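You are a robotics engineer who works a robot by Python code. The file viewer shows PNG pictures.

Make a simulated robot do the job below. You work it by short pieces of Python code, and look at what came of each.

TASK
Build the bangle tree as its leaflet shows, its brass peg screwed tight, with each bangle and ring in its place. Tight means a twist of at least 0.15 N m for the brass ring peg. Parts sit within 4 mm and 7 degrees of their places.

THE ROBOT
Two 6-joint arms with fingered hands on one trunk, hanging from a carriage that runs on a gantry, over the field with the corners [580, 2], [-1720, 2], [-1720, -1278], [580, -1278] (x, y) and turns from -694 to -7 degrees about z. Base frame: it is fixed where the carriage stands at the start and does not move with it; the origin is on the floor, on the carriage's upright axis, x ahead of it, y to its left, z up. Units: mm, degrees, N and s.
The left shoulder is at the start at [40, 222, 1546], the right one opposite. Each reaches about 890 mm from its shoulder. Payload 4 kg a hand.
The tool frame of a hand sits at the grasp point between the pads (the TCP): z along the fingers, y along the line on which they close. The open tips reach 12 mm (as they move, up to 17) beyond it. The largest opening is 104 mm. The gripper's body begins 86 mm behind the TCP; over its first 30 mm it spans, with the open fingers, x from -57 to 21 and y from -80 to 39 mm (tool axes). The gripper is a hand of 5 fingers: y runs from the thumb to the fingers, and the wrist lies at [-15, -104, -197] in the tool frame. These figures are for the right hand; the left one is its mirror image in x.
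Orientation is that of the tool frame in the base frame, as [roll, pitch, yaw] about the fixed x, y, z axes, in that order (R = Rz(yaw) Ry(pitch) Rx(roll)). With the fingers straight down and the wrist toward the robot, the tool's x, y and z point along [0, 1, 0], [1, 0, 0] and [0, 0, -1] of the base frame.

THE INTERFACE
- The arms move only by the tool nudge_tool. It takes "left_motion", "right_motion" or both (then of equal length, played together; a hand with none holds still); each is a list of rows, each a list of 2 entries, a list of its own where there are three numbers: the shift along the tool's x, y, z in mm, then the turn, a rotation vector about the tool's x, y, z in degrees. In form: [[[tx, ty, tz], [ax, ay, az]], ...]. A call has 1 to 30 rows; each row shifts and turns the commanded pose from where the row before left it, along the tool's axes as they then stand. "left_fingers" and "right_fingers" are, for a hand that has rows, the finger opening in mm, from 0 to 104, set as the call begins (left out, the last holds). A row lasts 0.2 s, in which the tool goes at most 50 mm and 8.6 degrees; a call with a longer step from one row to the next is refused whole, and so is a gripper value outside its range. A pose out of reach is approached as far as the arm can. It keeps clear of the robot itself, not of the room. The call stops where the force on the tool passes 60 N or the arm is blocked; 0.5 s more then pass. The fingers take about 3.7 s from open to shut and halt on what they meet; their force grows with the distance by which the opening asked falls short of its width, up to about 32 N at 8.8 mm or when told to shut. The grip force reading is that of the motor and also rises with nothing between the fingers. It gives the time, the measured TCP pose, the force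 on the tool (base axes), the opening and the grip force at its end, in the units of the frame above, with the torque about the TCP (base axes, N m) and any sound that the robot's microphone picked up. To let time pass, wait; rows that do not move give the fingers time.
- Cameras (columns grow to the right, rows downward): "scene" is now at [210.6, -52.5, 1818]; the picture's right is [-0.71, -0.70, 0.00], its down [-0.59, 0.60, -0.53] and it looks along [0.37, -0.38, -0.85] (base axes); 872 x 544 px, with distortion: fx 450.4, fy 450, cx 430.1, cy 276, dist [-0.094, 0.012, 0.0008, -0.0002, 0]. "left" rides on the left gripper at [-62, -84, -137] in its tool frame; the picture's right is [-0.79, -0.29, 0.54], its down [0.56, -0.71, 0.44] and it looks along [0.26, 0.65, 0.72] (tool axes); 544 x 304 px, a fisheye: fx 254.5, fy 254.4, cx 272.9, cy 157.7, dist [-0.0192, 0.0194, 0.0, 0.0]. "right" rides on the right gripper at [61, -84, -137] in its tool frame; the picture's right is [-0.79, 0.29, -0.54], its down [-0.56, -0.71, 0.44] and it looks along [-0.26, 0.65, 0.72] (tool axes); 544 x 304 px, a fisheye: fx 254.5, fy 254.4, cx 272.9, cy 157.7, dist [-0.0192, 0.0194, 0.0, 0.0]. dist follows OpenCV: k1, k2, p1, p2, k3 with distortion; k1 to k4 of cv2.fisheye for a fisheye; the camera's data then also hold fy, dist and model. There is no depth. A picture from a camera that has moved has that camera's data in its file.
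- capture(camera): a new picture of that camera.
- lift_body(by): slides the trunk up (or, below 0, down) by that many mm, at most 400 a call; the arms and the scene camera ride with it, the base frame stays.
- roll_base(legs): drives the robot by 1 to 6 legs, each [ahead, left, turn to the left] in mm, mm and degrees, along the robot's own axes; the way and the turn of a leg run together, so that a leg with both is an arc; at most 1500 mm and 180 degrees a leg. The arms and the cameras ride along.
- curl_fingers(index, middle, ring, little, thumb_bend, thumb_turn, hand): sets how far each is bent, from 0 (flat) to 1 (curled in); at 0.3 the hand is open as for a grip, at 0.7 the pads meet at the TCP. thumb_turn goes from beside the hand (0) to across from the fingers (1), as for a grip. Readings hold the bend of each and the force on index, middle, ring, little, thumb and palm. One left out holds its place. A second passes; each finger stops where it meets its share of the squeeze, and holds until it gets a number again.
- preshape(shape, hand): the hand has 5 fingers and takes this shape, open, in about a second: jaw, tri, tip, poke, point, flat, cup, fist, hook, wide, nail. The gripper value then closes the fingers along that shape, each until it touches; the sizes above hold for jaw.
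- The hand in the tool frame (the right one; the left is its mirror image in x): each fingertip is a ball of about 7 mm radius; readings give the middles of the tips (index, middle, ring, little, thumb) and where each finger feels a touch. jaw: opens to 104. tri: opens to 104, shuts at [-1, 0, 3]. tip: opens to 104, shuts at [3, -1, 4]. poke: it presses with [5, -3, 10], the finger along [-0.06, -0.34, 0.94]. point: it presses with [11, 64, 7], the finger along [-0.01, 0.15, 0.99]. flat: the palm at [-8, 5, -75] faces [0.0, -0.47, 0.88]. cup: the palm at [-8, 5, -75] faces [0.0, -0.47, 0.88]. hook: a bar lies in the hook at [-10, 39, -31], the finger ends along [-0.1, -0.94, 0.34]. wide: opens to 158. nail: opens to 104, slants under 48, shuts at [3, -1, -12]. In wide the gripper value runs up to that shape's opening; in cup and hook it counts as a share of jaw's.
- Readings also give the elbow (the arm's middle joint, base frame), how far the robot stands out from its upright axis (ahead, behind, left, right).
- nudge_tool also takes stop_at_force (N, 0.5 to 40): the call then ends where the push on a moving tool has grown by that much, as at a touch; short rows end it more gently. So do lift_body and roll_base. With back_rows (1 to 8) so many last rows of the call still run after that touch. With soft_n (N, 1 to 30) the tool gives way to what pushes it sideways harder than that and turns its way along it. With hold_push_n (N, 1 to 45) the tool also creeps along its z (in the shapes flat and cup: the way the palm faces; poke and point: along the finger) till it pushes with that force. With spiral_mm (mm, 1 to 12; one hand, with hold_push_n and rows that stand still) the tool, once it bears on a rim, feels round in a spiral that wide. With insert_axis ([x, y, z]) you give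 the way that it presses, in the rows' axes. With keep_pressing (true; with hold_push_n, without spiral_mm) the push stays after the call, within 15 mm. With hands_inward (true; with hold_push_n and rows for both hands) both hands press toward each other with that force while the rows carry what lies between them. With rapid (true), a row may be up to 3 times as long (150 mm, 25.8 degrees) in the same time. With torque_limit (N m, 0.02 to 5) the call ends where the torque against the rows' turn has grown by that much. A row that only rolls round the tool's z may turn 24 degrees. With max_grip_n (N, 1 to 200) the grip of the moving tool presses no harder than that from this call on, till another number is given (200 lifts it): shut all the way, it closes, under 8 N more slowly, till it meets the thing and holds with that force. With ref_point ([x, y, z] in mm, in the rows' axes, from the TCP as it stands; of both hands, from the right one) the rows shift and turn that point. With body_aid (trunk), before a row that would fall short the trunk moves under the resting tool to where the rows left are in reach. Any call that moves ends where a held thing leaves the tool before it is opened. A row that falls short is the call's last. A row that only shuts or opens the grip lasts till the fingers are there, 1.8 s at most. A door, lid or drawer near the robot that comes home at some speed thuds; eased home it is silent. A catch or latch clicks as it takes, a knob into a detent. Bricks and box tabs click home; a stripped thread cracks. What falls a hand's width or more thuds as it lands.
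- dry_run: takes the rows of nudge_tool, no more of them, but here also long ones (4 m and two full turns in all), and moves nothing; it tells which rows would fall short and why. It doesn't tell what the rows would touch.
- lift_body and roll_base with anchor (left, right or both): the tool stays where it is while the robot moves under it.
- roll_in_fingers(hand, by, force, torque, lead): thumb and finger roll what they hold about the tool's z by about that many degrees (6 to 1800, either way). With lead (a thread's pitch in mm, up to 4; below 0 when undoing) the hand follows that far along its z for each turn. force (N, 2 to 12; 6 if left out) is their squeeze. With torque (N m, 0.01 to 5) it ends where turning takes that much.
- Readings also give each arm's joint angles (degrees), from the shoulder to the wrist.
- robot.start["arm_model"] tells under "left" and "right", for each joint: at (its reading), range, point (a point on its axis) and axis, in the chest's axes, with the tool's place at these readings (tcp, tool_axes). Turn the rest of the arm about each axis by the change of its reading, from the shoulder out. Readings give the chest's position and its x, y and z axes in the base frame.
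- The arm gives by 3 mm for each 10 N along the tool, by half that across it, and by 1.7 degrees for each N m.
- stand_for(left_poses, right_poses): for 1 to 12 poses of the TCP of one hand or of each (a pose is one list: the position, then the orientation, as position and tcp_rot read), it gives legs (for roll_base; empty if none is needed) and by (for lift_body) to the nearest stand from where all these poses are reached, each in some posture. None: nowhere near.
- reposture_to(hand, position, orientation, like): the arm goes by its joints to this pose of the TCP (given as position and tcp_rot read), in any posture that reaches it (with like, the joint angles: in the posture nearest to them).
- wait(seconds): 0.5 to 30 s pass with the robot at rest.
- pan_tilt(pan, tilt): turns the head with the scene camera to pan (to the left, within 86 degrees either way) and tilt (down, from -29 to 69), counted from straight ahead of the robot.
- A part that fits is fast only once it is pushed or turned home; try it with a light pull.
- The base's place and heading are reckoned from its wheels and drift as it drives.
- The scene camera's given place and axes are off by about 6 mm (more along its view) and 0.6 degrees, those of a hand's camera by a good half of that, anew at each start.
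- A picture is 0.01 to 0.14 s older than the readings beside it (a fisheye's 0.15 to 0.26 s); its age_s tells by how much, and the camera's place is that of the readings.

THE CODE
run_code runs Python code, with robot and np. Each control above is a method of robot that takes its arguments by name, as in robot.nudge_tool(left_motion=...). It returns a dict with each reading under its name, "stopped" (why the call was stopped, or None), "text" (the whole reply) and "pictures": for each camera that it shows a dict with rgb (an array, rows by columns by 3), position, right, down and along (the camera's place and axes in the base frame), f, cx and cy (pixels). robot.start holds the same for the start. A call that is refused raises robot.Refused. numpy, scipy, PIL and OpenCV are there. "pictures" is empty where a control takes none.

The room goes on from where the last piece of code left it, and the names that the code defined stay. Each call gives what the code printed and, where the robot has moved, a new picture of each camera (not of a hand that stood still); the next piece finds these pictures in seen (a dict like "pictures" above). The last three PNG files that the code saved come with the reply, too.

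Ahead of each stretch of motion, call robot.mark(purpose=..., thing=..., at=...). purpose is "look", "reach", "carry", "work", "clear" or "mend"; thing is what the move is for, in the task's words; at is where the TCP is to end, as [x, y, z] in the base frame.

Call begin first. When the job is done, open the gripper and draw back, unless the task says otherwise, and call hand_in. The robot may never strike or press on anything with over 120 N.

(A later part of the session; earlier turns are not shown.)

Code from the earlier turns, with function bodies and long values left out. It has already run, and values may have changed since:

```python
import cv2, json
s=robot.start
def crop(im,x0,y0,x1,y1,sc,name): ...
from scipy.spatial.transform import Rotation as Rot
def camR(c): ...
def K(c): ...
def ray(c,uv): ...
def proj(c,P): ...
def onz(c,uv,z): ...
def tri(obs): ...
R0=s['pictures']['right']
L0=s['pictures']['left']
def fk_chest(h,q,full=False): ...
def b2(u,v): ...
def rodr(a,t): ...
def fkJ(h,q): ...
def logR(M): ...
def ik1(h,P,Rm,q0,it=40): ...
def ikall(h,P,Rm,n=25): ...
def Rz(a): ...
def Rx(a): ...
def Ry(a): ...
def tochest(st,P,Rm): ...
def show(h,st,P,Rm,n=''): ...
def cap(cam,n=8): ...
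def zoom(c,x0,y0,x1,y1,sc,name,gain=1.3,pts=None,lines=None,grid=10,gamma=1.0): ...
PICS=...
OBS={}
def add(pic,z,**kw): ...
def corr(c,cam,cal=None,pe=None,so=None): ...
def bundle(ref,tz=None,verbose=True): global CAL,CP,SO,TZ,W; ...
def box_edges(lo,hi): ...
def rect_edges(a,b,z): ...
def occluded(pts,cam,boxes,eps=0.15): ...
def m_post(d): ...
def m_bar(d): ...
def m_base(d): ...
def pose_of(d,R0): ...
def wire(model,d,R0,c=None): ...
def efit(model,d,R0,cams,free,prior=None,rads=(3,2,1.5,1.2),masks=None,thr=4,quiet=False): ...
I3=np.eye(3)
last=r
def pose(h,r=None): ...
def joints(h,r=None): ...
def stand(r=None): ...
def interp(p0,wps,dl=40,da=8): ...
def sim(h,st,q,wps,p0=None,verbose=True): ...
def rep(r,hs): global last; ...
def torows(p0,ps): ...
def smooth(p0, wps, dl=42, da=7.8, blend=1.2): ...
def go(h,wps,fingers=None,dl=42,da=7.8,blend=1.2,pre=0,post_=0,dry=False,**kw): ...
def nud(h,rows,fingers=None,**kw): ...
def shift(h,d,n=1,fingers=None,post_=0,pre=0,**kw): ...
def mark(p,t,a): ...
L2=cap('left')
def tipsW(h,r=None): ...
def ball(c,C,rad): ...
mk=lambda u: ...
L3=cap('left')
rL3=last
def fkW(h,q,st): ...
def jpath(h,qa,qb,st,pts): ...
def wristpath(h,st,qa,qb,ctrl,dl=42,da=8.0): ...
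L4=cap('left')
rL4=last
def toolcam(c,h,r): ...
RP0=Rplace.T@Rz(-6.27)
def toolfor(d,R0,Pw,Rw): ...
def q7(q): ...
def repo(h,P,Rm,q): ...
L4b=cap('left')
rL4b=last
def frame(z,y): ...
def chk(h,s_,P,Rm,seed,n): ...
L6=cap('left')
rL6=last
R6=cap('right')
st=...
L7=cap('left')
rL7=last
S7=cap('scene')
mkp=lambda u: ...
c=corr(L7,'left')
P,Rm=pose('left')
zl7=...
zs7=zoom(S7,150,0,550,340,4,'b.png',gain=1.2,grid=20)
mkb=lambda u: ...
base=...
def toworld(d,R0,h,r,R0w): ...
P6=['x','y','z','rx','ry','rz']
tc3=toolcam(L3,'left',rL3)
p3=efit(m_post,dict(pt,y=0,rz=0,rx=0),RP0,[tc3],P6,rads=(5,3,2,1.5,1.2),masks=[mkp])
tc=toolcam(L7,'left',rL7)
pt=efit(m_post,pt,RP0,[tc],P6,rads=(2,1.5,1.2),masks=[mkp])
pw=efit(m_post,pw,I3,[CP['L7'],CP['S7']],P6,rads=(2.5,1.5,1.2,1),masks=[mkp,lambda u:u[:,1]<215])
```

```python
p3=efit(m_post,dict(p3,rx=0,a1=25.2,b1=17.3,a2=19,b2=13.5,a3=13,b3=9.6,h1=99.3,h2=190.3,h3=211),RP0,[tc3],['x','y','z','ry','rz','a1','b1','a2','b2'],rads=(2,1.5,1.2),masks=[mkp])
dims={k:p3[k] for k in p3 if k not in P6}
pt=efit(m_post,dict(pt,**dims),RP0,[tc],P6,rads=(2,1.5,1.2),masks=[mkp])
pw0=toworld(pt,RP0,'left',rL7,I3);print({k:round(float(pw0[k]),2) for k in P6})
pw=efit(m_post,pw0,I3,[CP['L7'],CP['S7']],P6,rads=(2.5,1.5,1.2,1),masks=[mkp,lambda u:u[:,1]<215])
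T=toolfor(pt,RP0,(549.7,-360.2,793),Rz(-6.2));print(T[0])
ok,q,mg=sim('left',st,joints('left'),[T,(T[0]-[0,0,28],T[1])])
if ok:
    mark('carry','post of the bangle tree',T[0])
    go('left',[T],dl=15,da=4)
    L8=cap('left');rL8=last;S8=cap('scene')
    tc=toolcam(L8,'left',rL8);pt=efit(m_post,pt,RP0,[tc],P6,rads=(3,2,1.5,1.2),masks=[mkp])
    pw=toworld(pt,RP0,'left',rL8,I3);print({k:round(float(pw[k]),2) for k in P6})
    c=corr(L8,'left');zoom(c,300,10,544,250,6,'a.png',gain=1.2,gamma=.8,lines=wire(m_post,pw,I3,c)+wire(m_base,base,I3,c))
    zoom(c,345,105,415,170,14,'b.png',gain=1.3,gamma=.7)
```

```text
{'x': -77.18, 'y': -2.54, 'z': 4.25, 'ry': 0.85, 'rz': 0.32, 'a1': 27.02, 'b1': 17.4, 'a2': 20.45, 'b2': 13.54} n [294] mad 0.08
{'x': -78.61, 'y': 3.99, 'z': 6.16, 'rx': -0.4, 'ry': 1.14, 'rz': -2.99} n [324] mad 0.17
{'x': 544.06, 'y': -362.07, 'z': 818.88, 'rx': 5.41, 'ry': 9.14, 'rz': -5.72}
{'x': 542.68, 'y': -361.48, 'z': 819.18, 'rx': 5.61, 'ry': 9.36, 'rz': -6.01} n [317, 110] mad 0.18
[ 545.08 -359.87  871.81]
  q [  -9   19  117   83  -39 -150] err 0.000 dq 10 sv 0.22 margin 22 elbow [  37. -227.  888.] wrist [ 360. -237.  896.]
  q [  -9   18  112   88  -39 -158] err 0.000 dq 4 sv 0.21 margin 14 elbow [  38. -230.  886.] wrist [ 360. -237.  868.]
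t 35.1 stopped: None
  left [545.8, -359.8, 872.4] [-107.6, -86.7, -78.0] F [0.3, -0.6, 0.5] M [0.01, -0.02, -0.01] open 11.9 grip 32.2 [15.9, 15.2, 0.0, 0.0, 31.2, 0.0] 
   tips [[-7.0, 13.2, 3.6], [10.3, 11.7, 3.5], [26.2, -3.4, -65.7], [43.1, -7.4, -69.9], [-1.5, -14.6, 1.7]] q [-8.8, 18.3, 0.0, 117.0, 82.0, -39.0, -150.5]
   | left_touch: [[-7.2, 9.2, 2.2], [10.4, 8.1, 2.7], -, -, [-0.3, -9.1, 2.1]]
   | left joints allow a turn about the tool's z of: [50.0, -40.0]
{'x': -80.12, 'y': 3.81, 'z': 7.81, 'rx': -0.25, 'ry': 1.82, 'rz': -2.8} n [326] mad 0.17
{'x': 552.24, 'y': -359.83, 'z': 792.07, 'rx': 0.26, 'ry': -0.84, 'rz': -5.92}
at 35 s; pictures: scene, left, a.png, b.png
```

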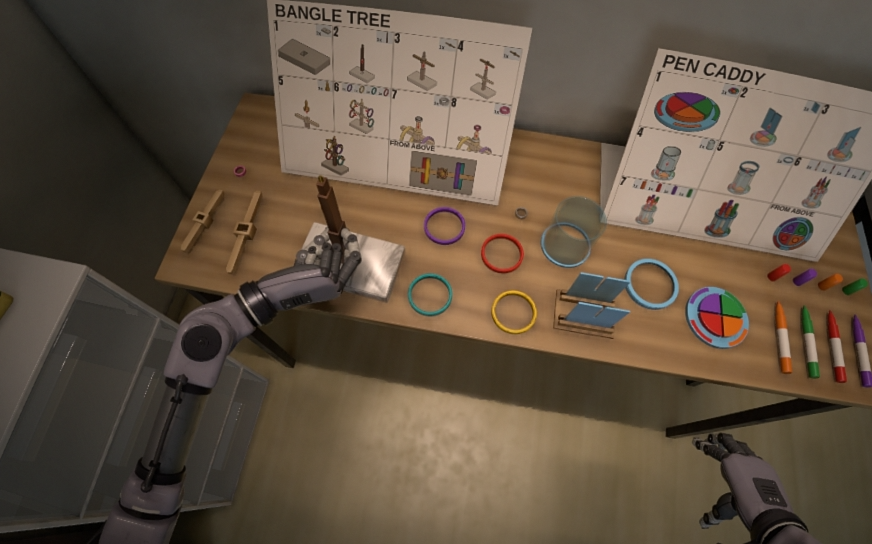

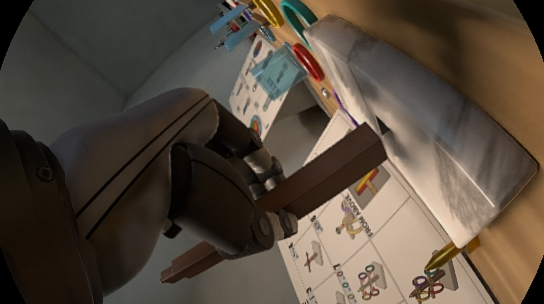

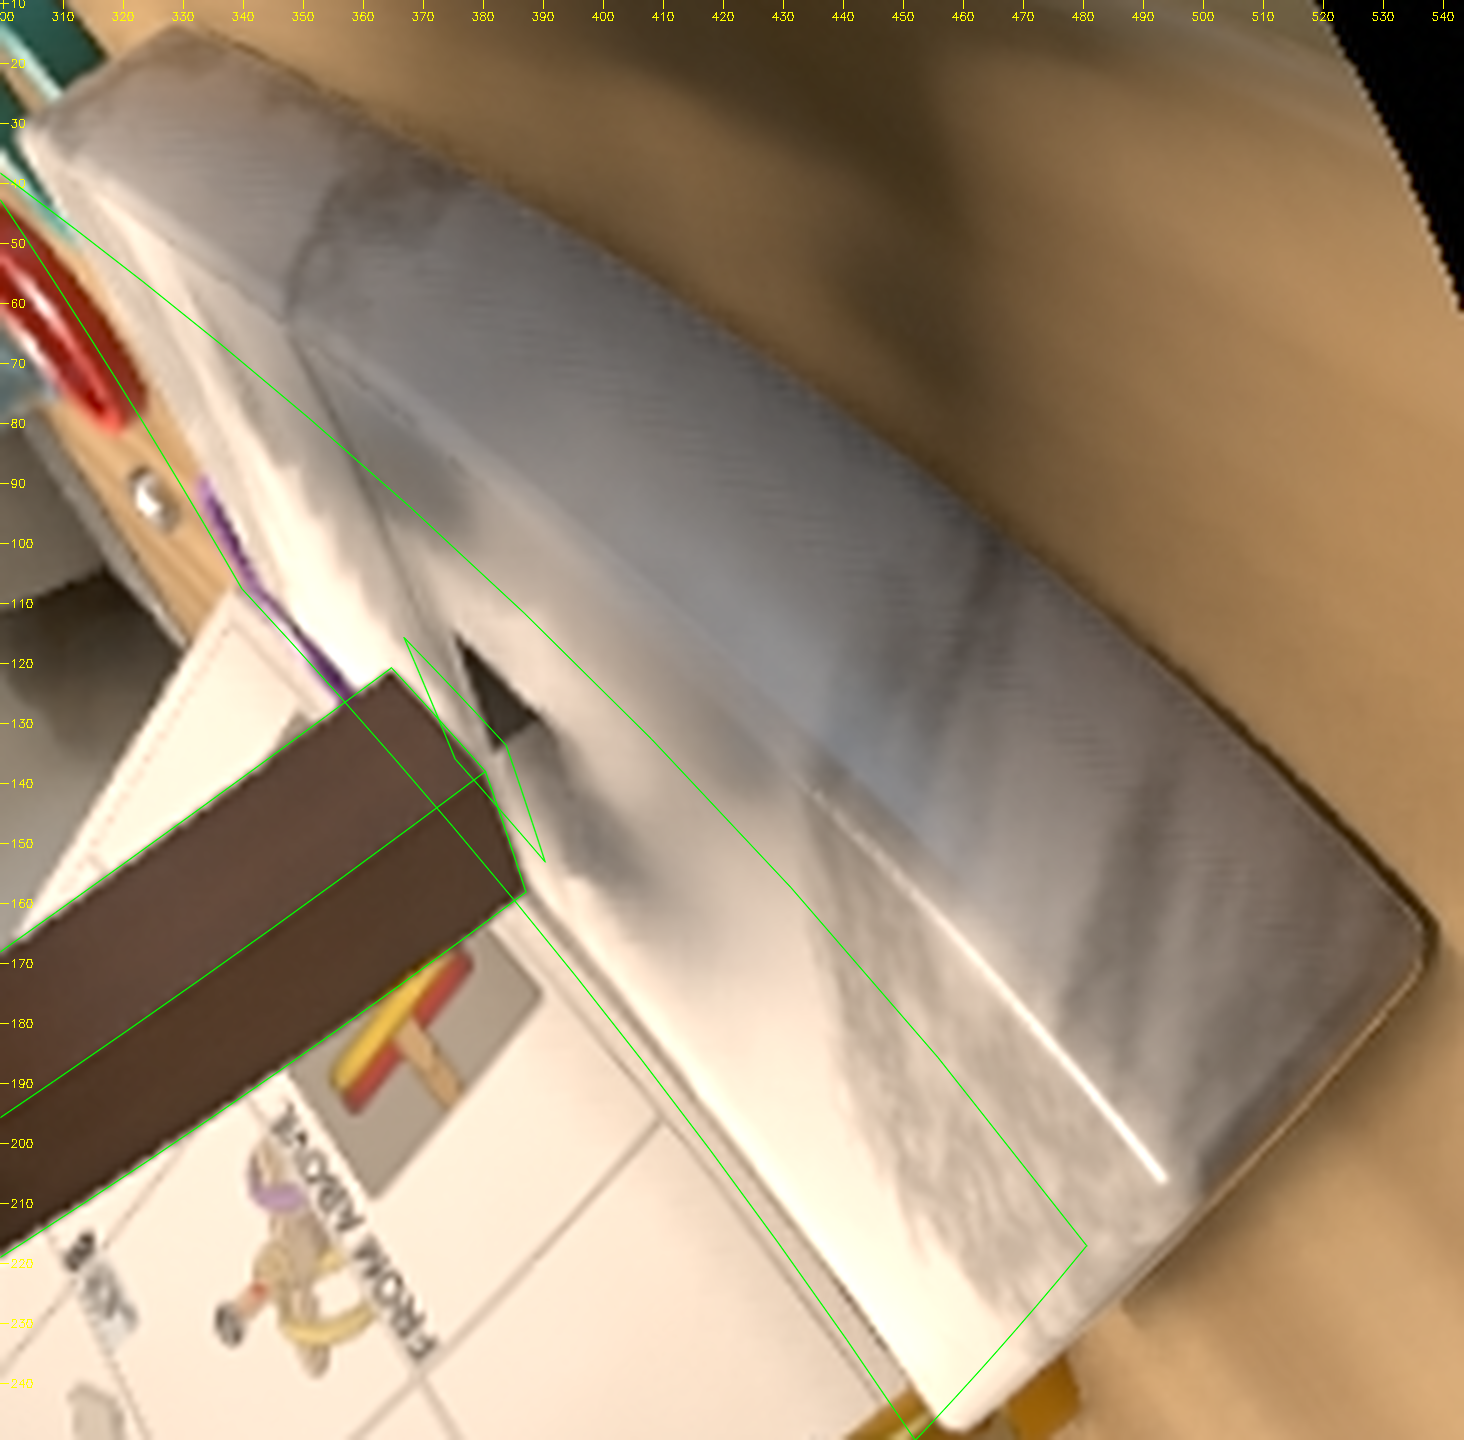

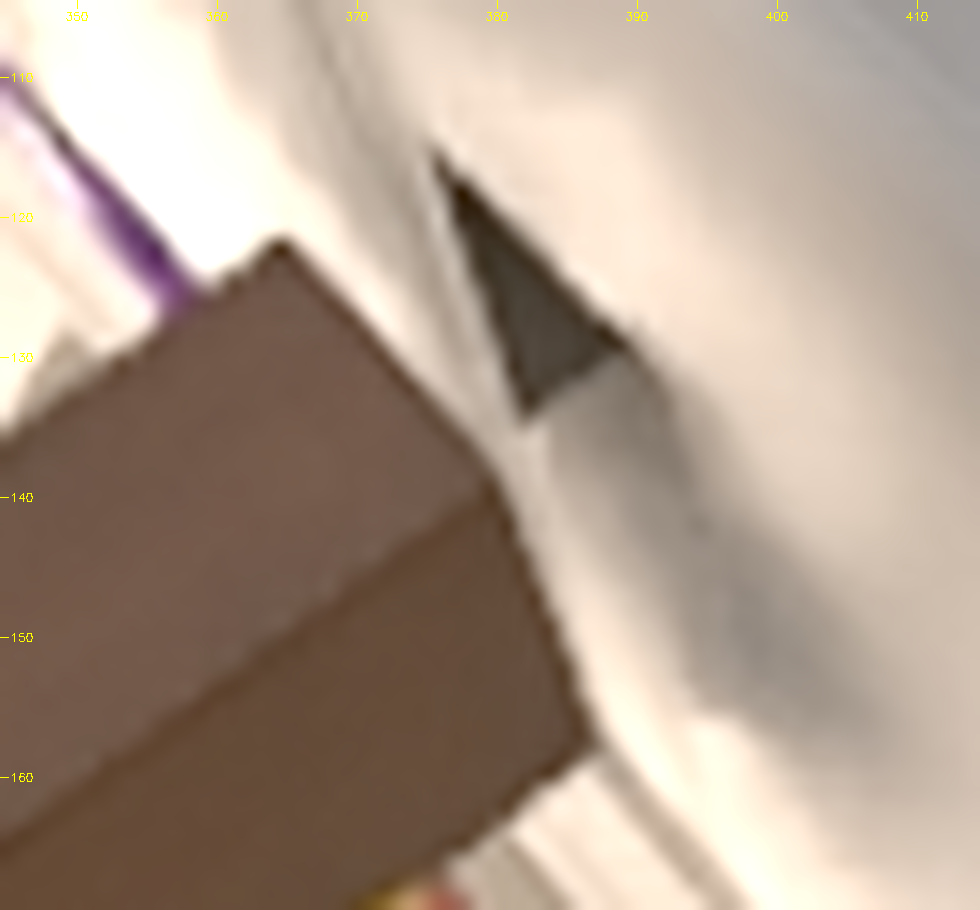

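```python
L8b=cap('left')
print(np.abs(L8b['rgbf']-L8['rgbf']).mean(),L8['age_s'],L8b['age_s'],L8['position'],L8b['position'],L8['along'],L8b['along'])
for cc,rr in [(L3,rL3),(L4,rL4),(L6,rL6),(L7,rL7),(L8,rL8),(L8b,rL8)]:
    P,Rm=pose('left',rr);print(Rm.T@(cc['position']-P),np.degrees(Rot.from_matrix(Rm.T@camR(cc)).as_rotvec()))
c=corr(L8b,'left');zoom(c,300,10,544,250,6,'a.png',gain=1.2,gamma=.8,lines=wire(m_post,pw,I3,c)+wire(m_base,base,I3,c),pts=[W[k] for k in ['leafBR','silver','gBL','gTL']])
```

```text
0.61860394 0.235 0.235 [ 417.5 -257.6  817.8] [ 417.5 -257.6  817.8] [ 0.65 -0.73  0.21] [ 0.65 -0.73  0.21]
[ -59.34  -87.14 -137.24] [ -35.    -47.35 -140.74]
[ -62.01  -85.21 -135.09] [ -35.08  -47.28 -140.82]
[ -60.59  -86.62 -136.79] [ -35.05  -47.68 -140.7 ]
[ -60.19  -85.54 -136.84] [ -35.04  -47.45 -140.81]
[ -61.8   -86.   -136.65] [ -35.06  -47.64 -140.9 ]
[ -61.8   -86.   -136.65] [ -35.06  -47.64 -140.9 ]
at 35 s; pictures: a.png
```

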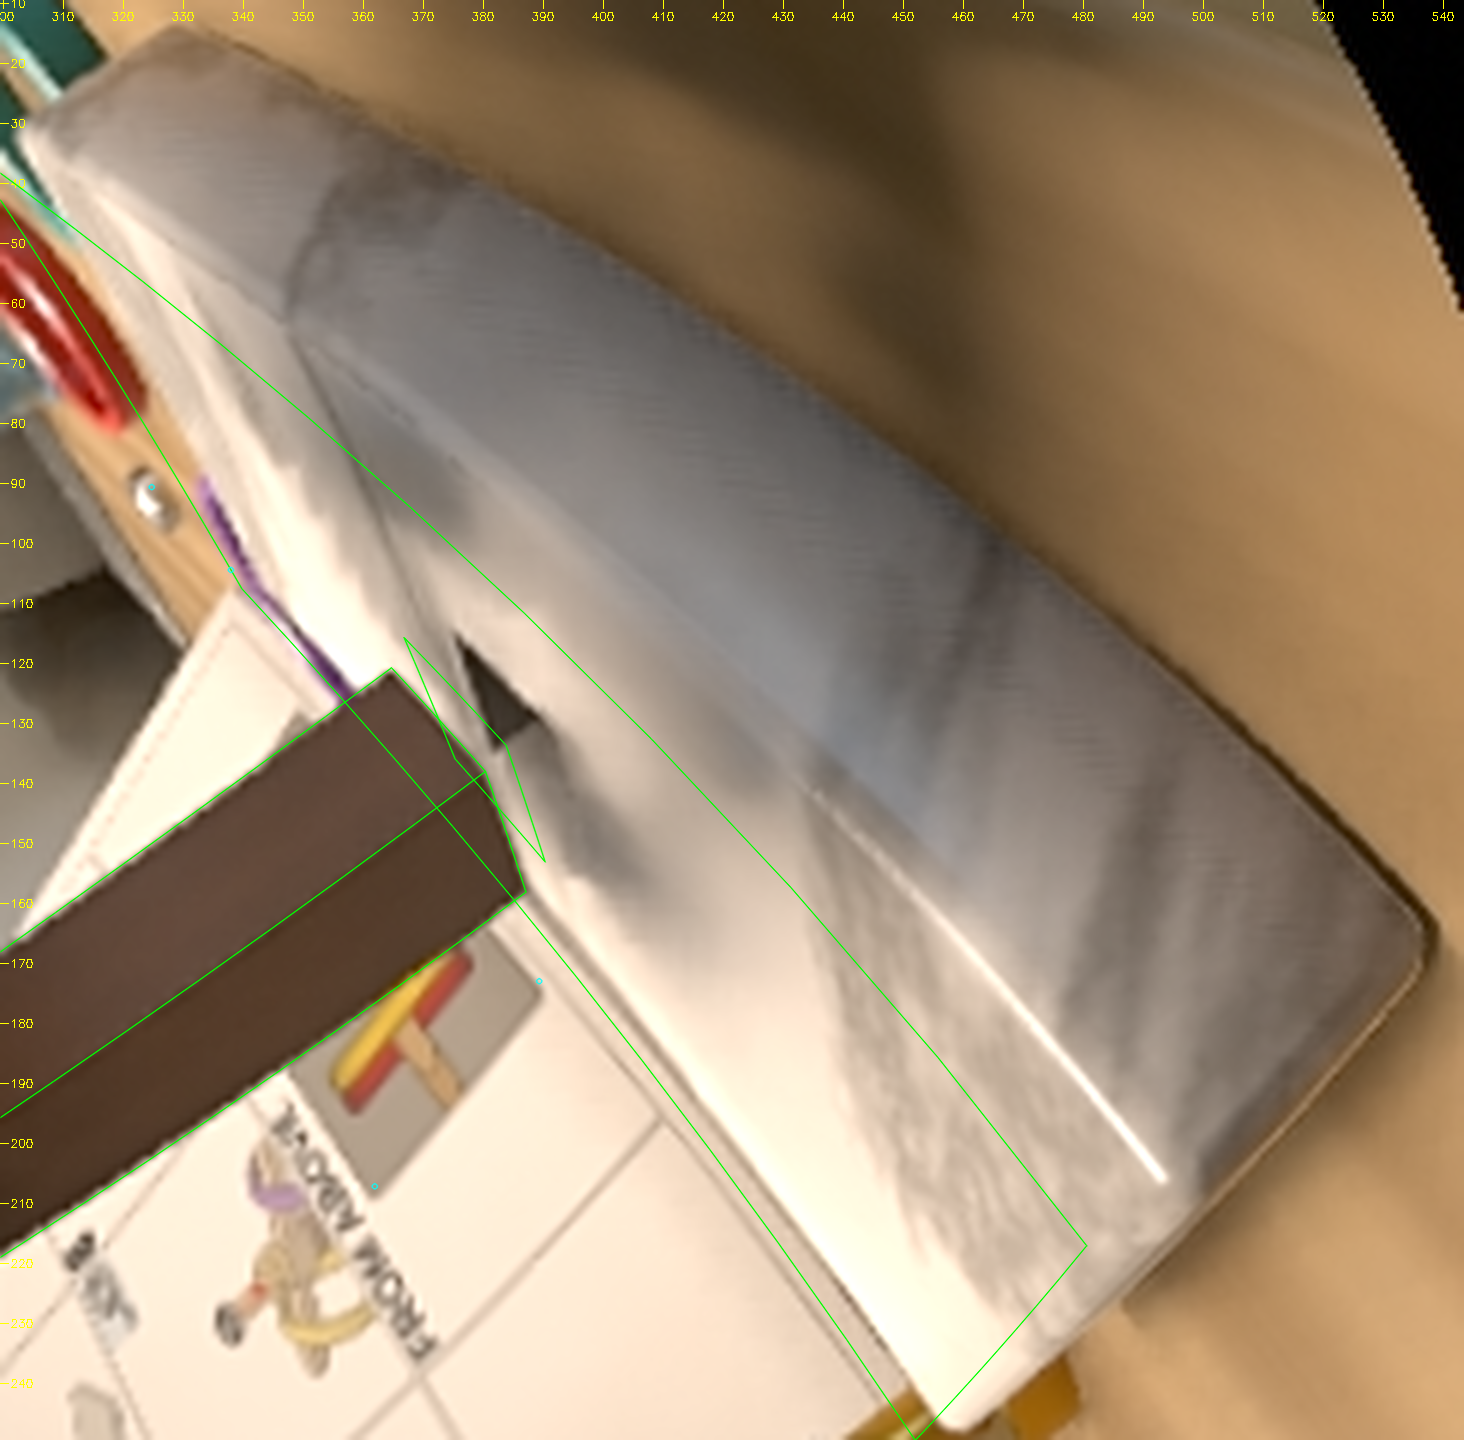

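```python
rep(robot.wait(seconds=0.5),['left'])
L8=cap('left');rL8=last;S8=cap('scene')
HC={'left':[],'right':[]}
def addhc(h,cc,rr):
    P,Rm=pose(h,rr);HC[h].append((Rm.T@(cc['position']-P),Rm.T@camR(cc)))
for cc,rr in [(L0,s),(L3,rL3),(L4,rL4),(L4b,rL4b),(L6,rL6),(L7,rL7),(L8,rL8)]: addhc('left',cc,rr)
addhc('right',R0,s);addhc('right',R6,rL6)
def toolcam(c,h,r=None):
    c=dict(c);Rc=Rot.from_matrix([x[1] for x in HC[h]]).mean().as_matrix()
    c.update(position=np.mean([x[0] for x in HC[h]],0),right=Rc[:,0],down=Rc[:,1],along=Rc[:,2]);return corr(c,h)
print([x[0] for x in HC['left']])
tc=toolcam(L8,'left');pt=efit(m_post,pt,RP0,[tc],P6,rads=(3,2,1.5,1.2),masks=[mkp])
pw=toworld(pt,RP0,'left',rL8,I3);print({k:round(float(pw[k]),2) for k in P6})
c=corr(L8,'left');zl8=zoom(c,280,10,544,290,5,'a.png',gain=1.2,gamma=.8,lines=wire(m_base,base,I3,c),pts=[W[k] for k in ['leafBR','silver','gBL','gTL','pegtip']])
zl8b=zoom(c,345,105,415,170,14,'b.png',gain=1.3,gamma=.7)
```

```text
t 35.6 stopped: None
  left [545.7, -360.1, 872.4] [-109.9, -86.8, -75.7] F [-0.7, -0.1, 0.2] M [-0.01, 0.02, -0.01] open 11.9 grip 31.7 [16.1, 15.2, 0.1, 0.0, 31.3, 0.1] 
   tips [[-7.0, 13.2, 3.6], [10.3, 11.7, 3.5], [26.2, -3.4, -65.7], [43.1, -7.4, -69.9], [-1.5, -14.6, 1.7]] q [-8.8, 18.4, 0.0, 117.0, 82.0, -39.1, -150.4]
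   | left_mean force: [0.07, -0.36, -0.08]
   | left_touch: [[-7.1, 8.9, 3.3], [10.1, 8.1, 3.7], -, -, [0.2, -9.5, 1.8]]
   | right_mean force: [-0.15, -0.34, 0.28]
[array([ -59.51,  -84.65, -138.45]), array([ -59.34,  -87.14, -137.24]), array([ -62.01,  -85.21, -135.09]), array([ -61.1 ,  -85.21, -135.82]), array([ -60.59,  -86.62, -136.79]), array([ -60.19,  -85.54, -136.84]), array([ -61.53,  -86.46, -136.49])]
{'x': -78.98, 'y': 3.65, 'z': 8.05, 'rx': -0.13, 'ry': 1.98, 'rz': -2.73} n [324] mad 0.17
{'x': 552.27, 'y': -360.23, 'z': 793.2, 'rx': 0.19, 'ry': -0.91, 'rz': -5.8}
at 36 s; pictures: scene, a.png, b.png
```

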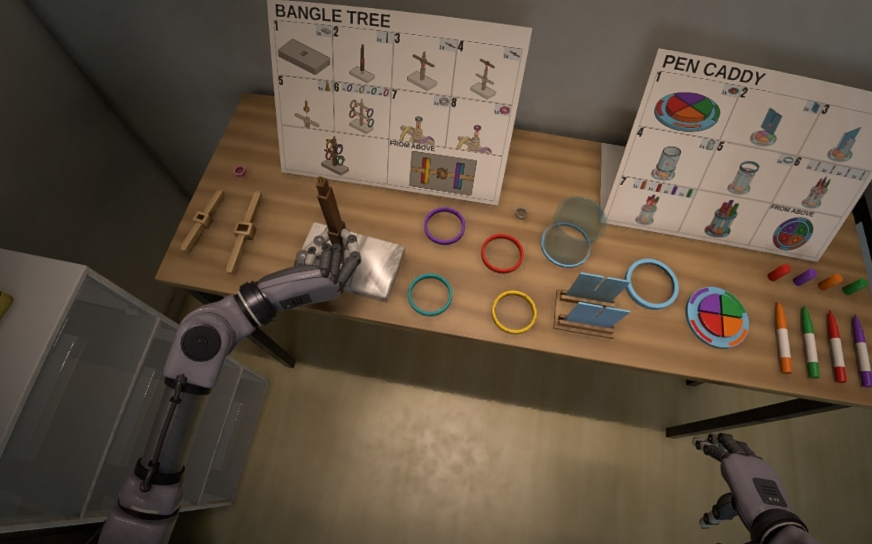

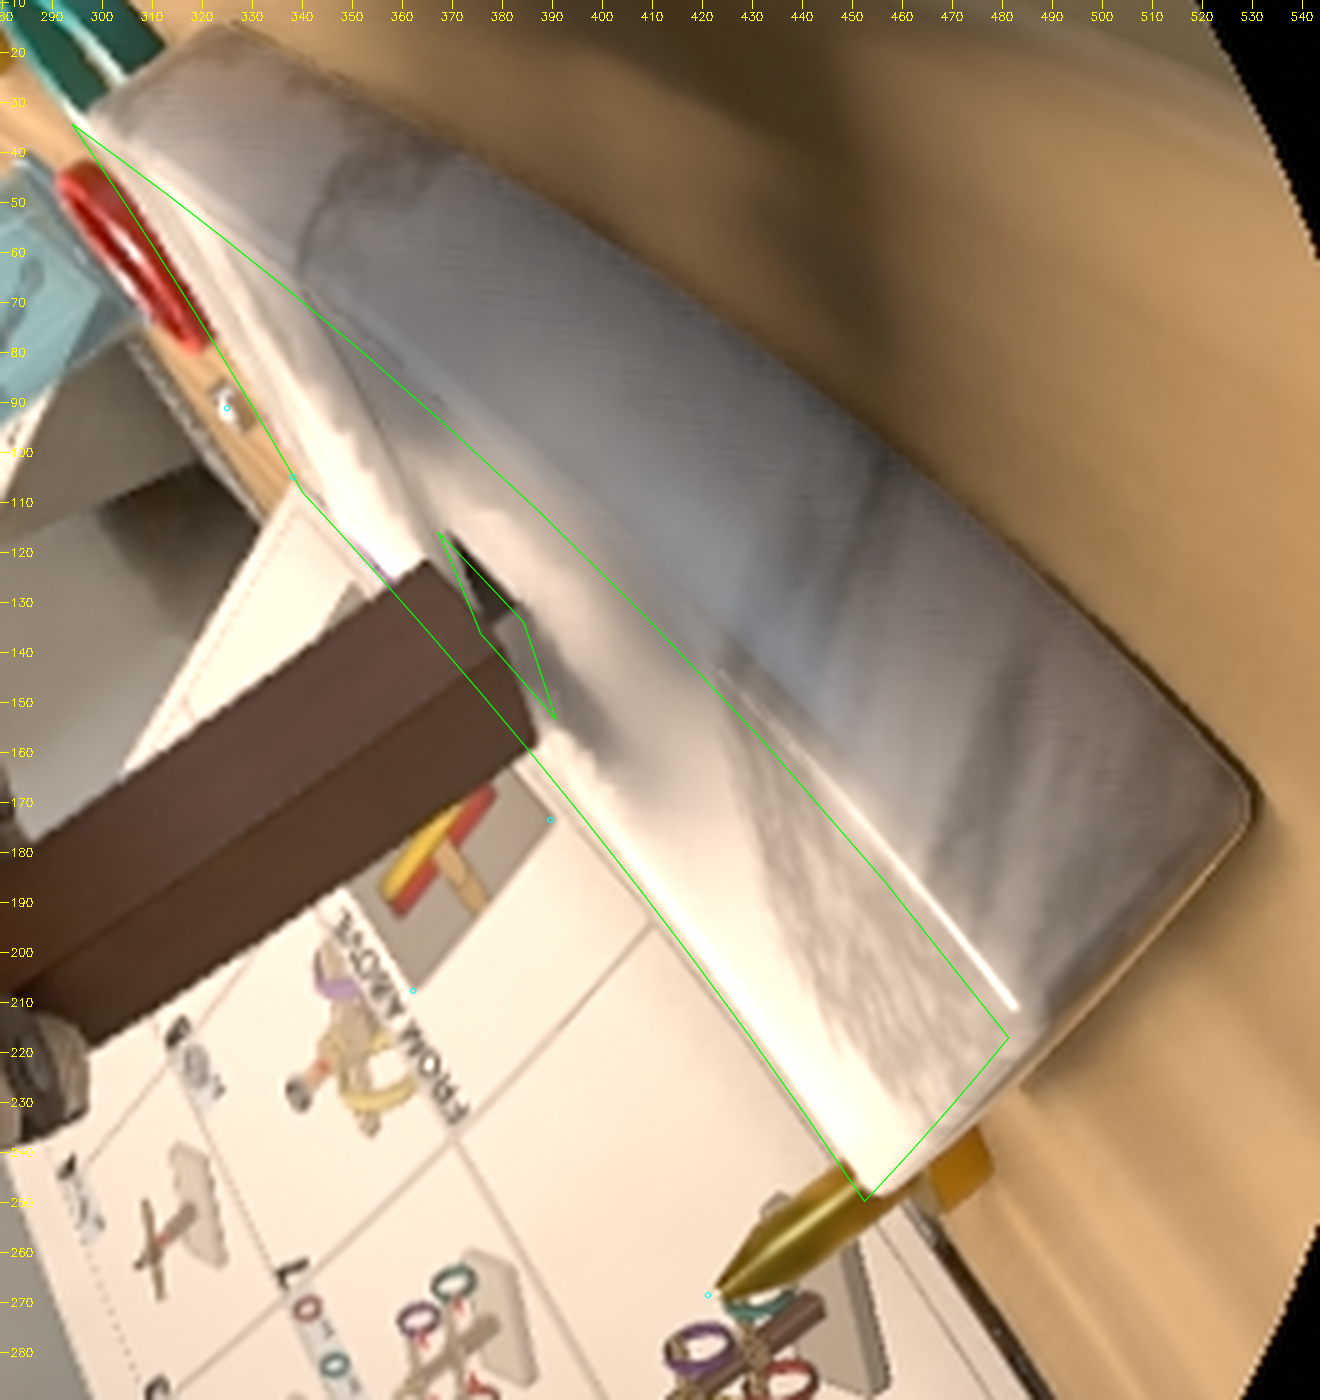

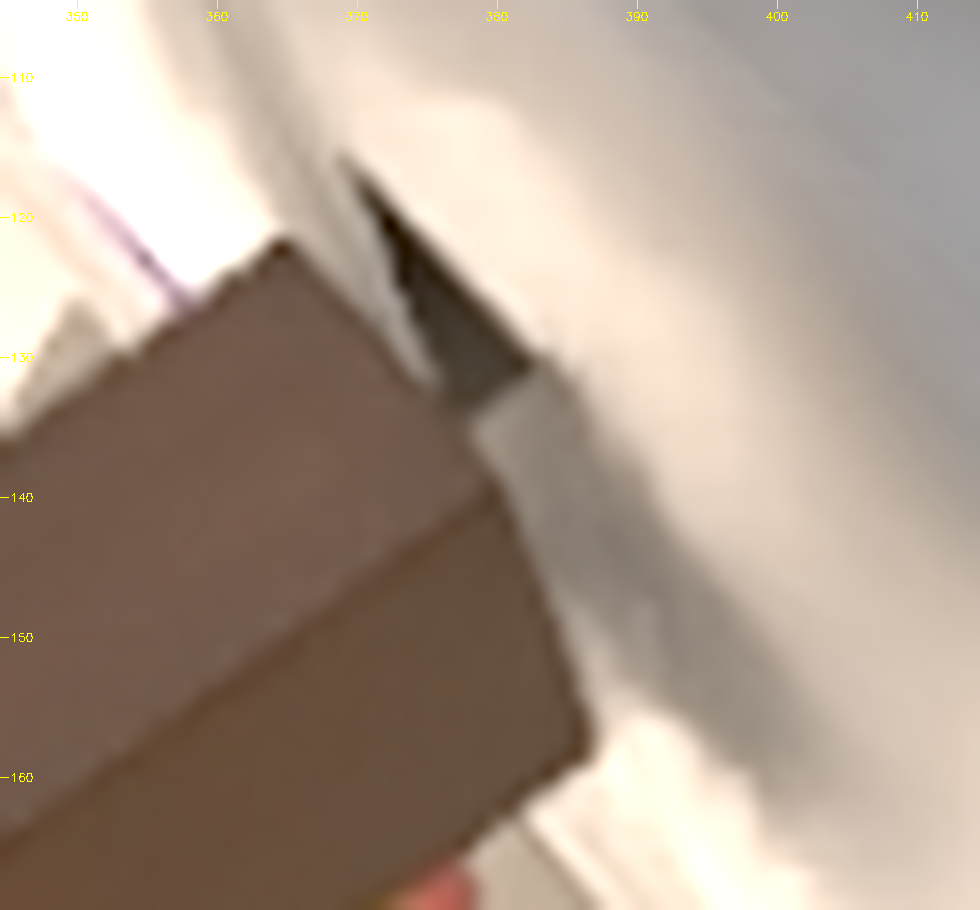

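```python
def transfer(src,dst,tol=.9):
    A=cv2.cvtColor(PICS[src][0]['rgb'],cv2.COLOR_RGB2GRAY);B=cv2.cvtColor(PICS[dst][0]['rgb'],cv2.COLOR_RGB2GRAY)
    ca=corr(PICS[src][0],PICS[src][1]);cb=corr(PICS[dst][0],PICS[dst][1]);n_=0
    for (p,n),uv in list(OBS.items()):
        if p!=src or n not in W: continue
        g=uv+proj(cb,W[n])-proj(ca,W[n])
        if not(8<g[0]<B.shape[1]-8 and 8<g[1]<B.shape[0]-8):continue
        o,ok,_=cv2.calcOpticalFlowPyrLK(A,B,np.float32([[uv]]),np.float32([[g]]),winSize=(13,13) if n not in('red','teal','yellow','purple') else (51,51),maxLevel=0,flags=cv2.OPTFLOW_USE_INITIAL_FLOW)
        w=(13,13) if n not in('red','teal','yellow','purple') else (51,51)
        a=cv2.getRectSubPix(A,w,tuple(map(float,uv))).ravel();b=cv2.getRectSubPix(B,w,tuple(map(float,o[0,0]))).ravel()
        if ok[0,0] and np.corrcoef(a,b)[0,1]>.97: OBS[(dst,n)]=o[0,0].astype(float);n_+=1
    print('transferred',n_)
PICS['L8']=(L8,'left',2);PICS['S8']=(S8,'scene',2);transfer('S7','S8')
add('L8',zl8,silver=(229,404),gBL=(554,819),gTL=(415,991),pegtip=(716,1293),bFL=(872,1199),bNL=(1030,1025),bNR=(82,119))
add('L8',zl8b,hNR=(335,148),hFR=(462,425))
PICS['L2']=(L2,'left',11);PICS['L4']=(L4,'left',12)
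bundle(2,verbose=False)
base=efit(m_base,base,I3,[CP['L7'],CP['L1'],CP['S1'],CP['L2']],['x','y','z','rz','a','b','ha','hb'],rads=(2.5,1.5,1.2,1),masks=[mkb,None,None,lambda u:u[:,0]>258])
print({k:W[k] for k in ['hNR','hFR','hNL','hFL']})
for dm in [dict(a1=25.2,b1=17.4,a2=19,b2=13.5,a3=13,b3=9.6),dict(a1=26,b1=18,a2=20,b2=14,a3=14,b3=10)]:
    pw=efit(m_post,dict(pw,**dm),I3,[CP['L8'],CP['S8']],P6+['h2','h3'],rads=(2.5,1.5,1.2,1),masks=[mkp,lambda u:u[:,1]<226])
zoom(CP['L8'],345,105,415,170,14,'b.png',gain=1.3,gamma=.7,lines=wire(m_post,pw,I3,CP['L8'])+wire(m_base,base,I3))
zoom(CP['S8'],295,165,375,260,12,'a.png',gain=1.5,gamma=.8,lines=wire(m_post,pw,I3,CP['S8'])+wire(m_base,base,I3))
```

```text
transferred 19
cal {'scene': array([ 8.49, -0.24,  7.87, -0.01, -0.01, -0.18, -0.03, -0.36, -0.71]), 'left': array([-1.29,  0.45, -0.51,  0.01, -0.07,  0.26,  0.01,  0.23, -0.28]), 'right': array([-0.02, -0.77, -0.01, -0.17, -0.04,  0.11, -0.05,  0.01,  0.05])} 
stands {0: array([ 0.58,  0.31, -0.04]), 1: array([-1.18, -0.12, -0.06]), 11: array([1.36, 0.51, 0.22]), 12: array([ 0.64, -1.6 ,  0.26])} table 762.0420807867464 +- 1.3825531215406144
S0 rms 0.40 [ 0.02  0.04  0.16  0.04 -0.03 -0.04] [('pButtR', [-0.0, -1.0]), ('gTL', [-0.1, -1.4]), ('gBR', [0.1, 2.2])]
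R0 rms 0.43 [ 0.08  0.09  0.63  0.05 -0.04 -0.02] [('tFL', [1.2, -0.2]), ('pegtip', [1.2, -1.1])]
L0 rms 0.33 [-0.08 -0.12 -0.13  0.12  0.02  0.09] []
S1 rms 0.24 [ 0.27 -0.82 -0.48  0.09 -0.04 -0.05] []
R1 rms 0.14 [ 0.05  0.02 -0.54 -0.12  0.03  0.06] []
L1 rms 0.30 [-0.37  0.79 -0.05  0.07  0.   -0.03] [('bNL', [1.1, 0.1])]
L2 rms 0.42 [ 0.05  0.02  0.68 -0.04 -0.03  0.  ] [('bNL', [-1.8, 0.0])]
L4 rms 0.37 [ 0.03 -0.06 -0.8  -0.15 -0.13 -0.05] []
L7 rms 0.28 [-0.05 -0.11 -0.69 -0.03  0.03  0.07] []
S7 rms 0.22 [-0.17  0.08  0.04 -0.05  0.03  0.03] []
L8 rms 0.23 [ 0.13 -0.22  1.11  0.03  0.08 -0.  ] []
S8 rms 0.19 [ 0.03  0.29  0.16 -0.08  0.04  0.04] []
{'x': 550.6, 'y': -360.77, 'z': 788.05, 'rz': -6.07, 'a': 98.14, 'b': 168.55, 'ha': 25.58, 'hb': 18.49} n [370, 194, 204, 163] mad 0.24
{'hNR': array([ 536.66, -368.76,  788.38]), 'hFR': array([ 562.58, -372.05,  787.87]), 'hNL': array([ 538.66, -350.31,  788.51]), 'hFL': array([ 562.96, -353.96,  788.24])}
{'x': 548.55, 'y': -358.13, 'z': 793.52, 'rx': 1.22, 'ry': 0.31, 'rz': -4.63, 'h2': 191.37, 'h3': 214.15} n [316, 119] mad 0.13
{'x': 546.78, 'y': -357.43, 'z': 793.76, 'rx': 1.55, 'ry': 0.94, 'rz': -5.91, 'h2': 189.93, 'h3': 213.53} n [269, 117] mad 0.16
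at 36 s; pictures: b.png, a.png
```

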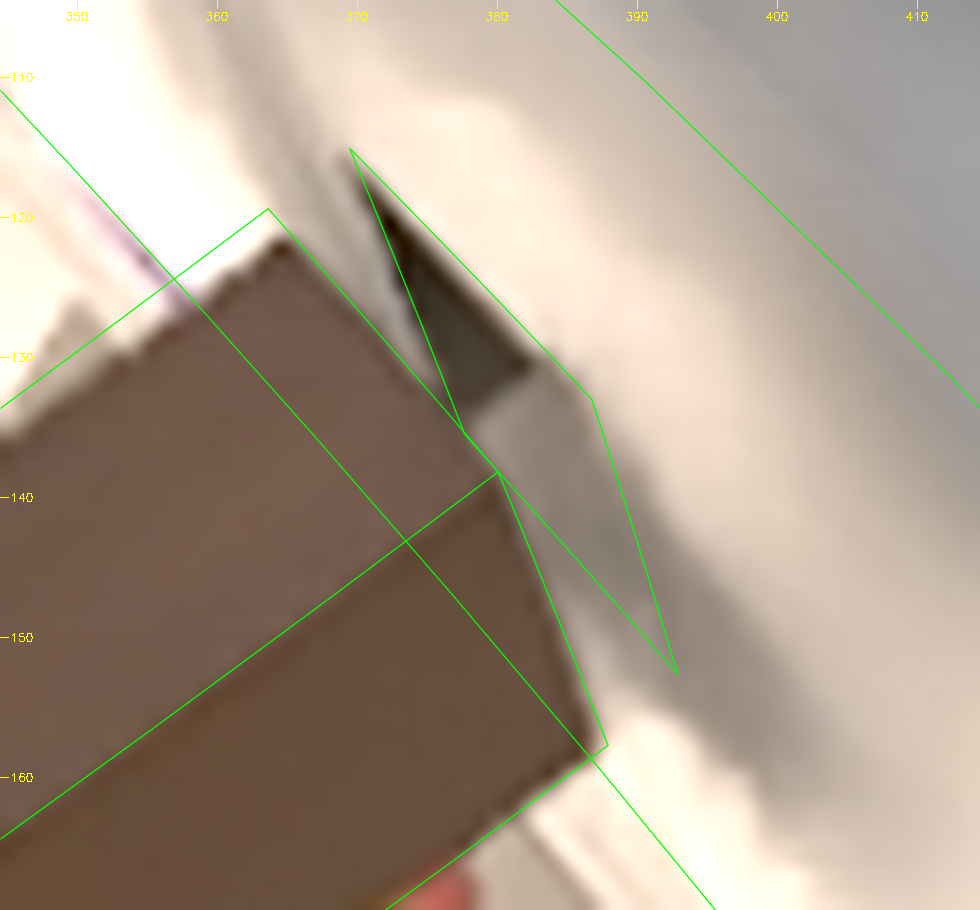

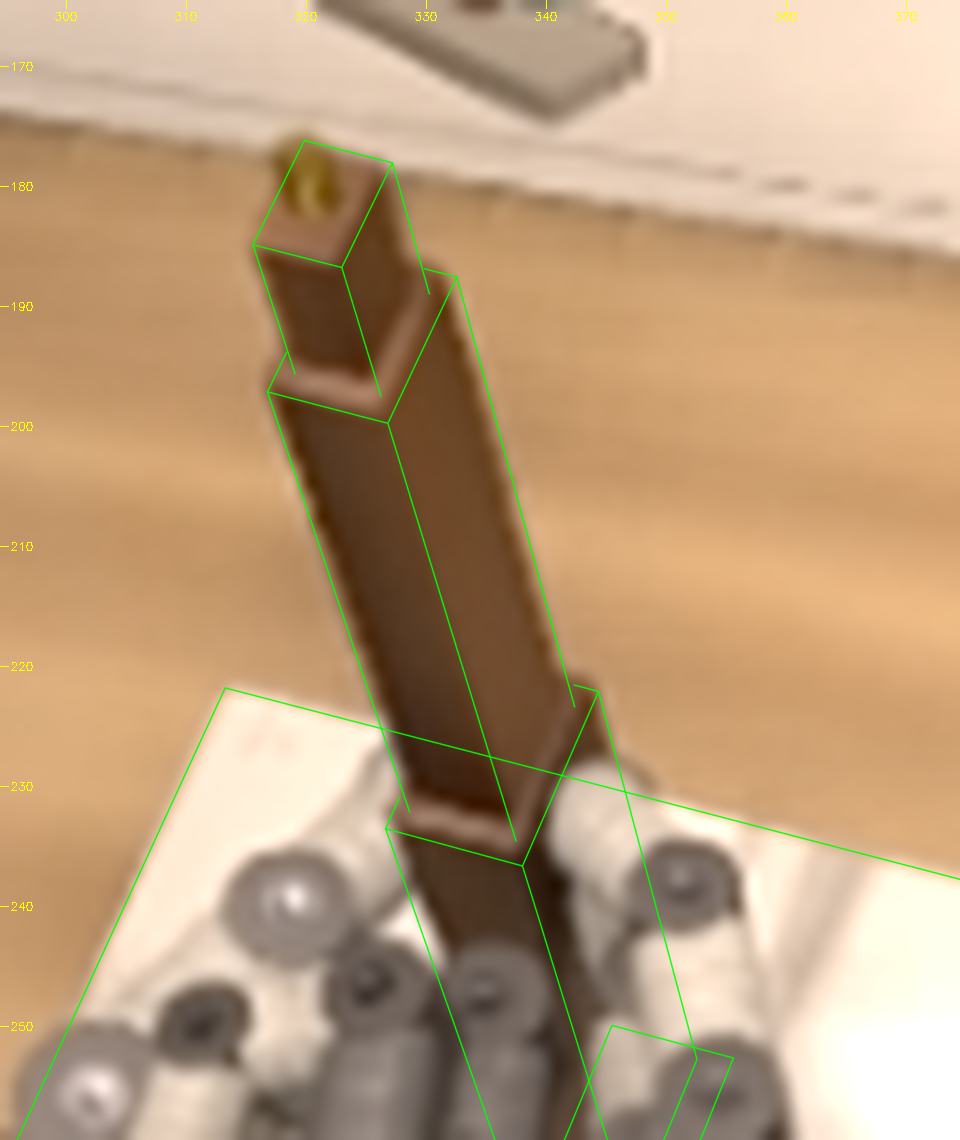

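```python
mks=lambda u:(u[:,1]<227)|((u[:,1]<240)&(u[:,0]<339))
for init in [(552.3,-360.2,793.2,.2,-.9),(548.5,-358.1,793.5,1.2,.3)]:
    pw=dict(pw,a1=25.2,b1=17.4,a2=19,b2=13.5,a3=13,b3=9.6,h1=99.5,h2=190.5,h3=211.5,rz=-5,**dict(zip(P6,init)))
    pw=efit(m_post,pw,I3,[CP['L8'],CP['S8']],P6+['a1','b1','a2','b2','a3','b3','h1','h2','h3'],rads=(3,2.5,2,1.5,1.2,1),masks=[mkp,mks],prior=dict(h1=.5,h2=.5,h3=.5))
zoom(CP['L8'],345,105,415,170,14,'b.png',gain=1.3,gamma=.7,lines=wire(m_post,pw,I3,CP['L8'])+wire(m_base,base,I3))
zoom(CP['S8'],295,165,375,260,12,'a.png',gain=1.5,gamma=.8,lines=wire(m_post,pw,I3,CP['S8'])+wire(m_base,base,I3))
zoom(CP['L8'],150,225,240,295,12,'c.png',gain=1.3,gamma=.7,lines=wire(m_post,pw,I3,CP['L8']))
```

```text
{'x': 548.04, 'y': -357.57, 'z': 793.62, 'rx': 1.42, 'ry': 0.47, 'rz': -5.46, 'a1': 25.96, 'b1': 16.89, 'a2': 18.82, 'b2': 13.44, 'a3': 13.05, 'b3': 9.53, 'h1': 101.7, 'h2': 190.72, 'h3': 214.29} n [319, 146] mad 0.11
{'x': 548.02, 'y': -357.55, 'z': 793.63, 'rx': 1.43, 'ry': 0.47, 'rz': -5.45, 'a1': 25.96, 'b1': 16.89, 'a2': 18.83, 'b2': 13.44, 'a3': 13.08, 'b3': 9.5, 'h1': 101.71, 'h2': 190.73, 'h3': 214.25} n [319, 146] mad 0.11
at 36 s; pictures: b.png, a.png, c.png
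```

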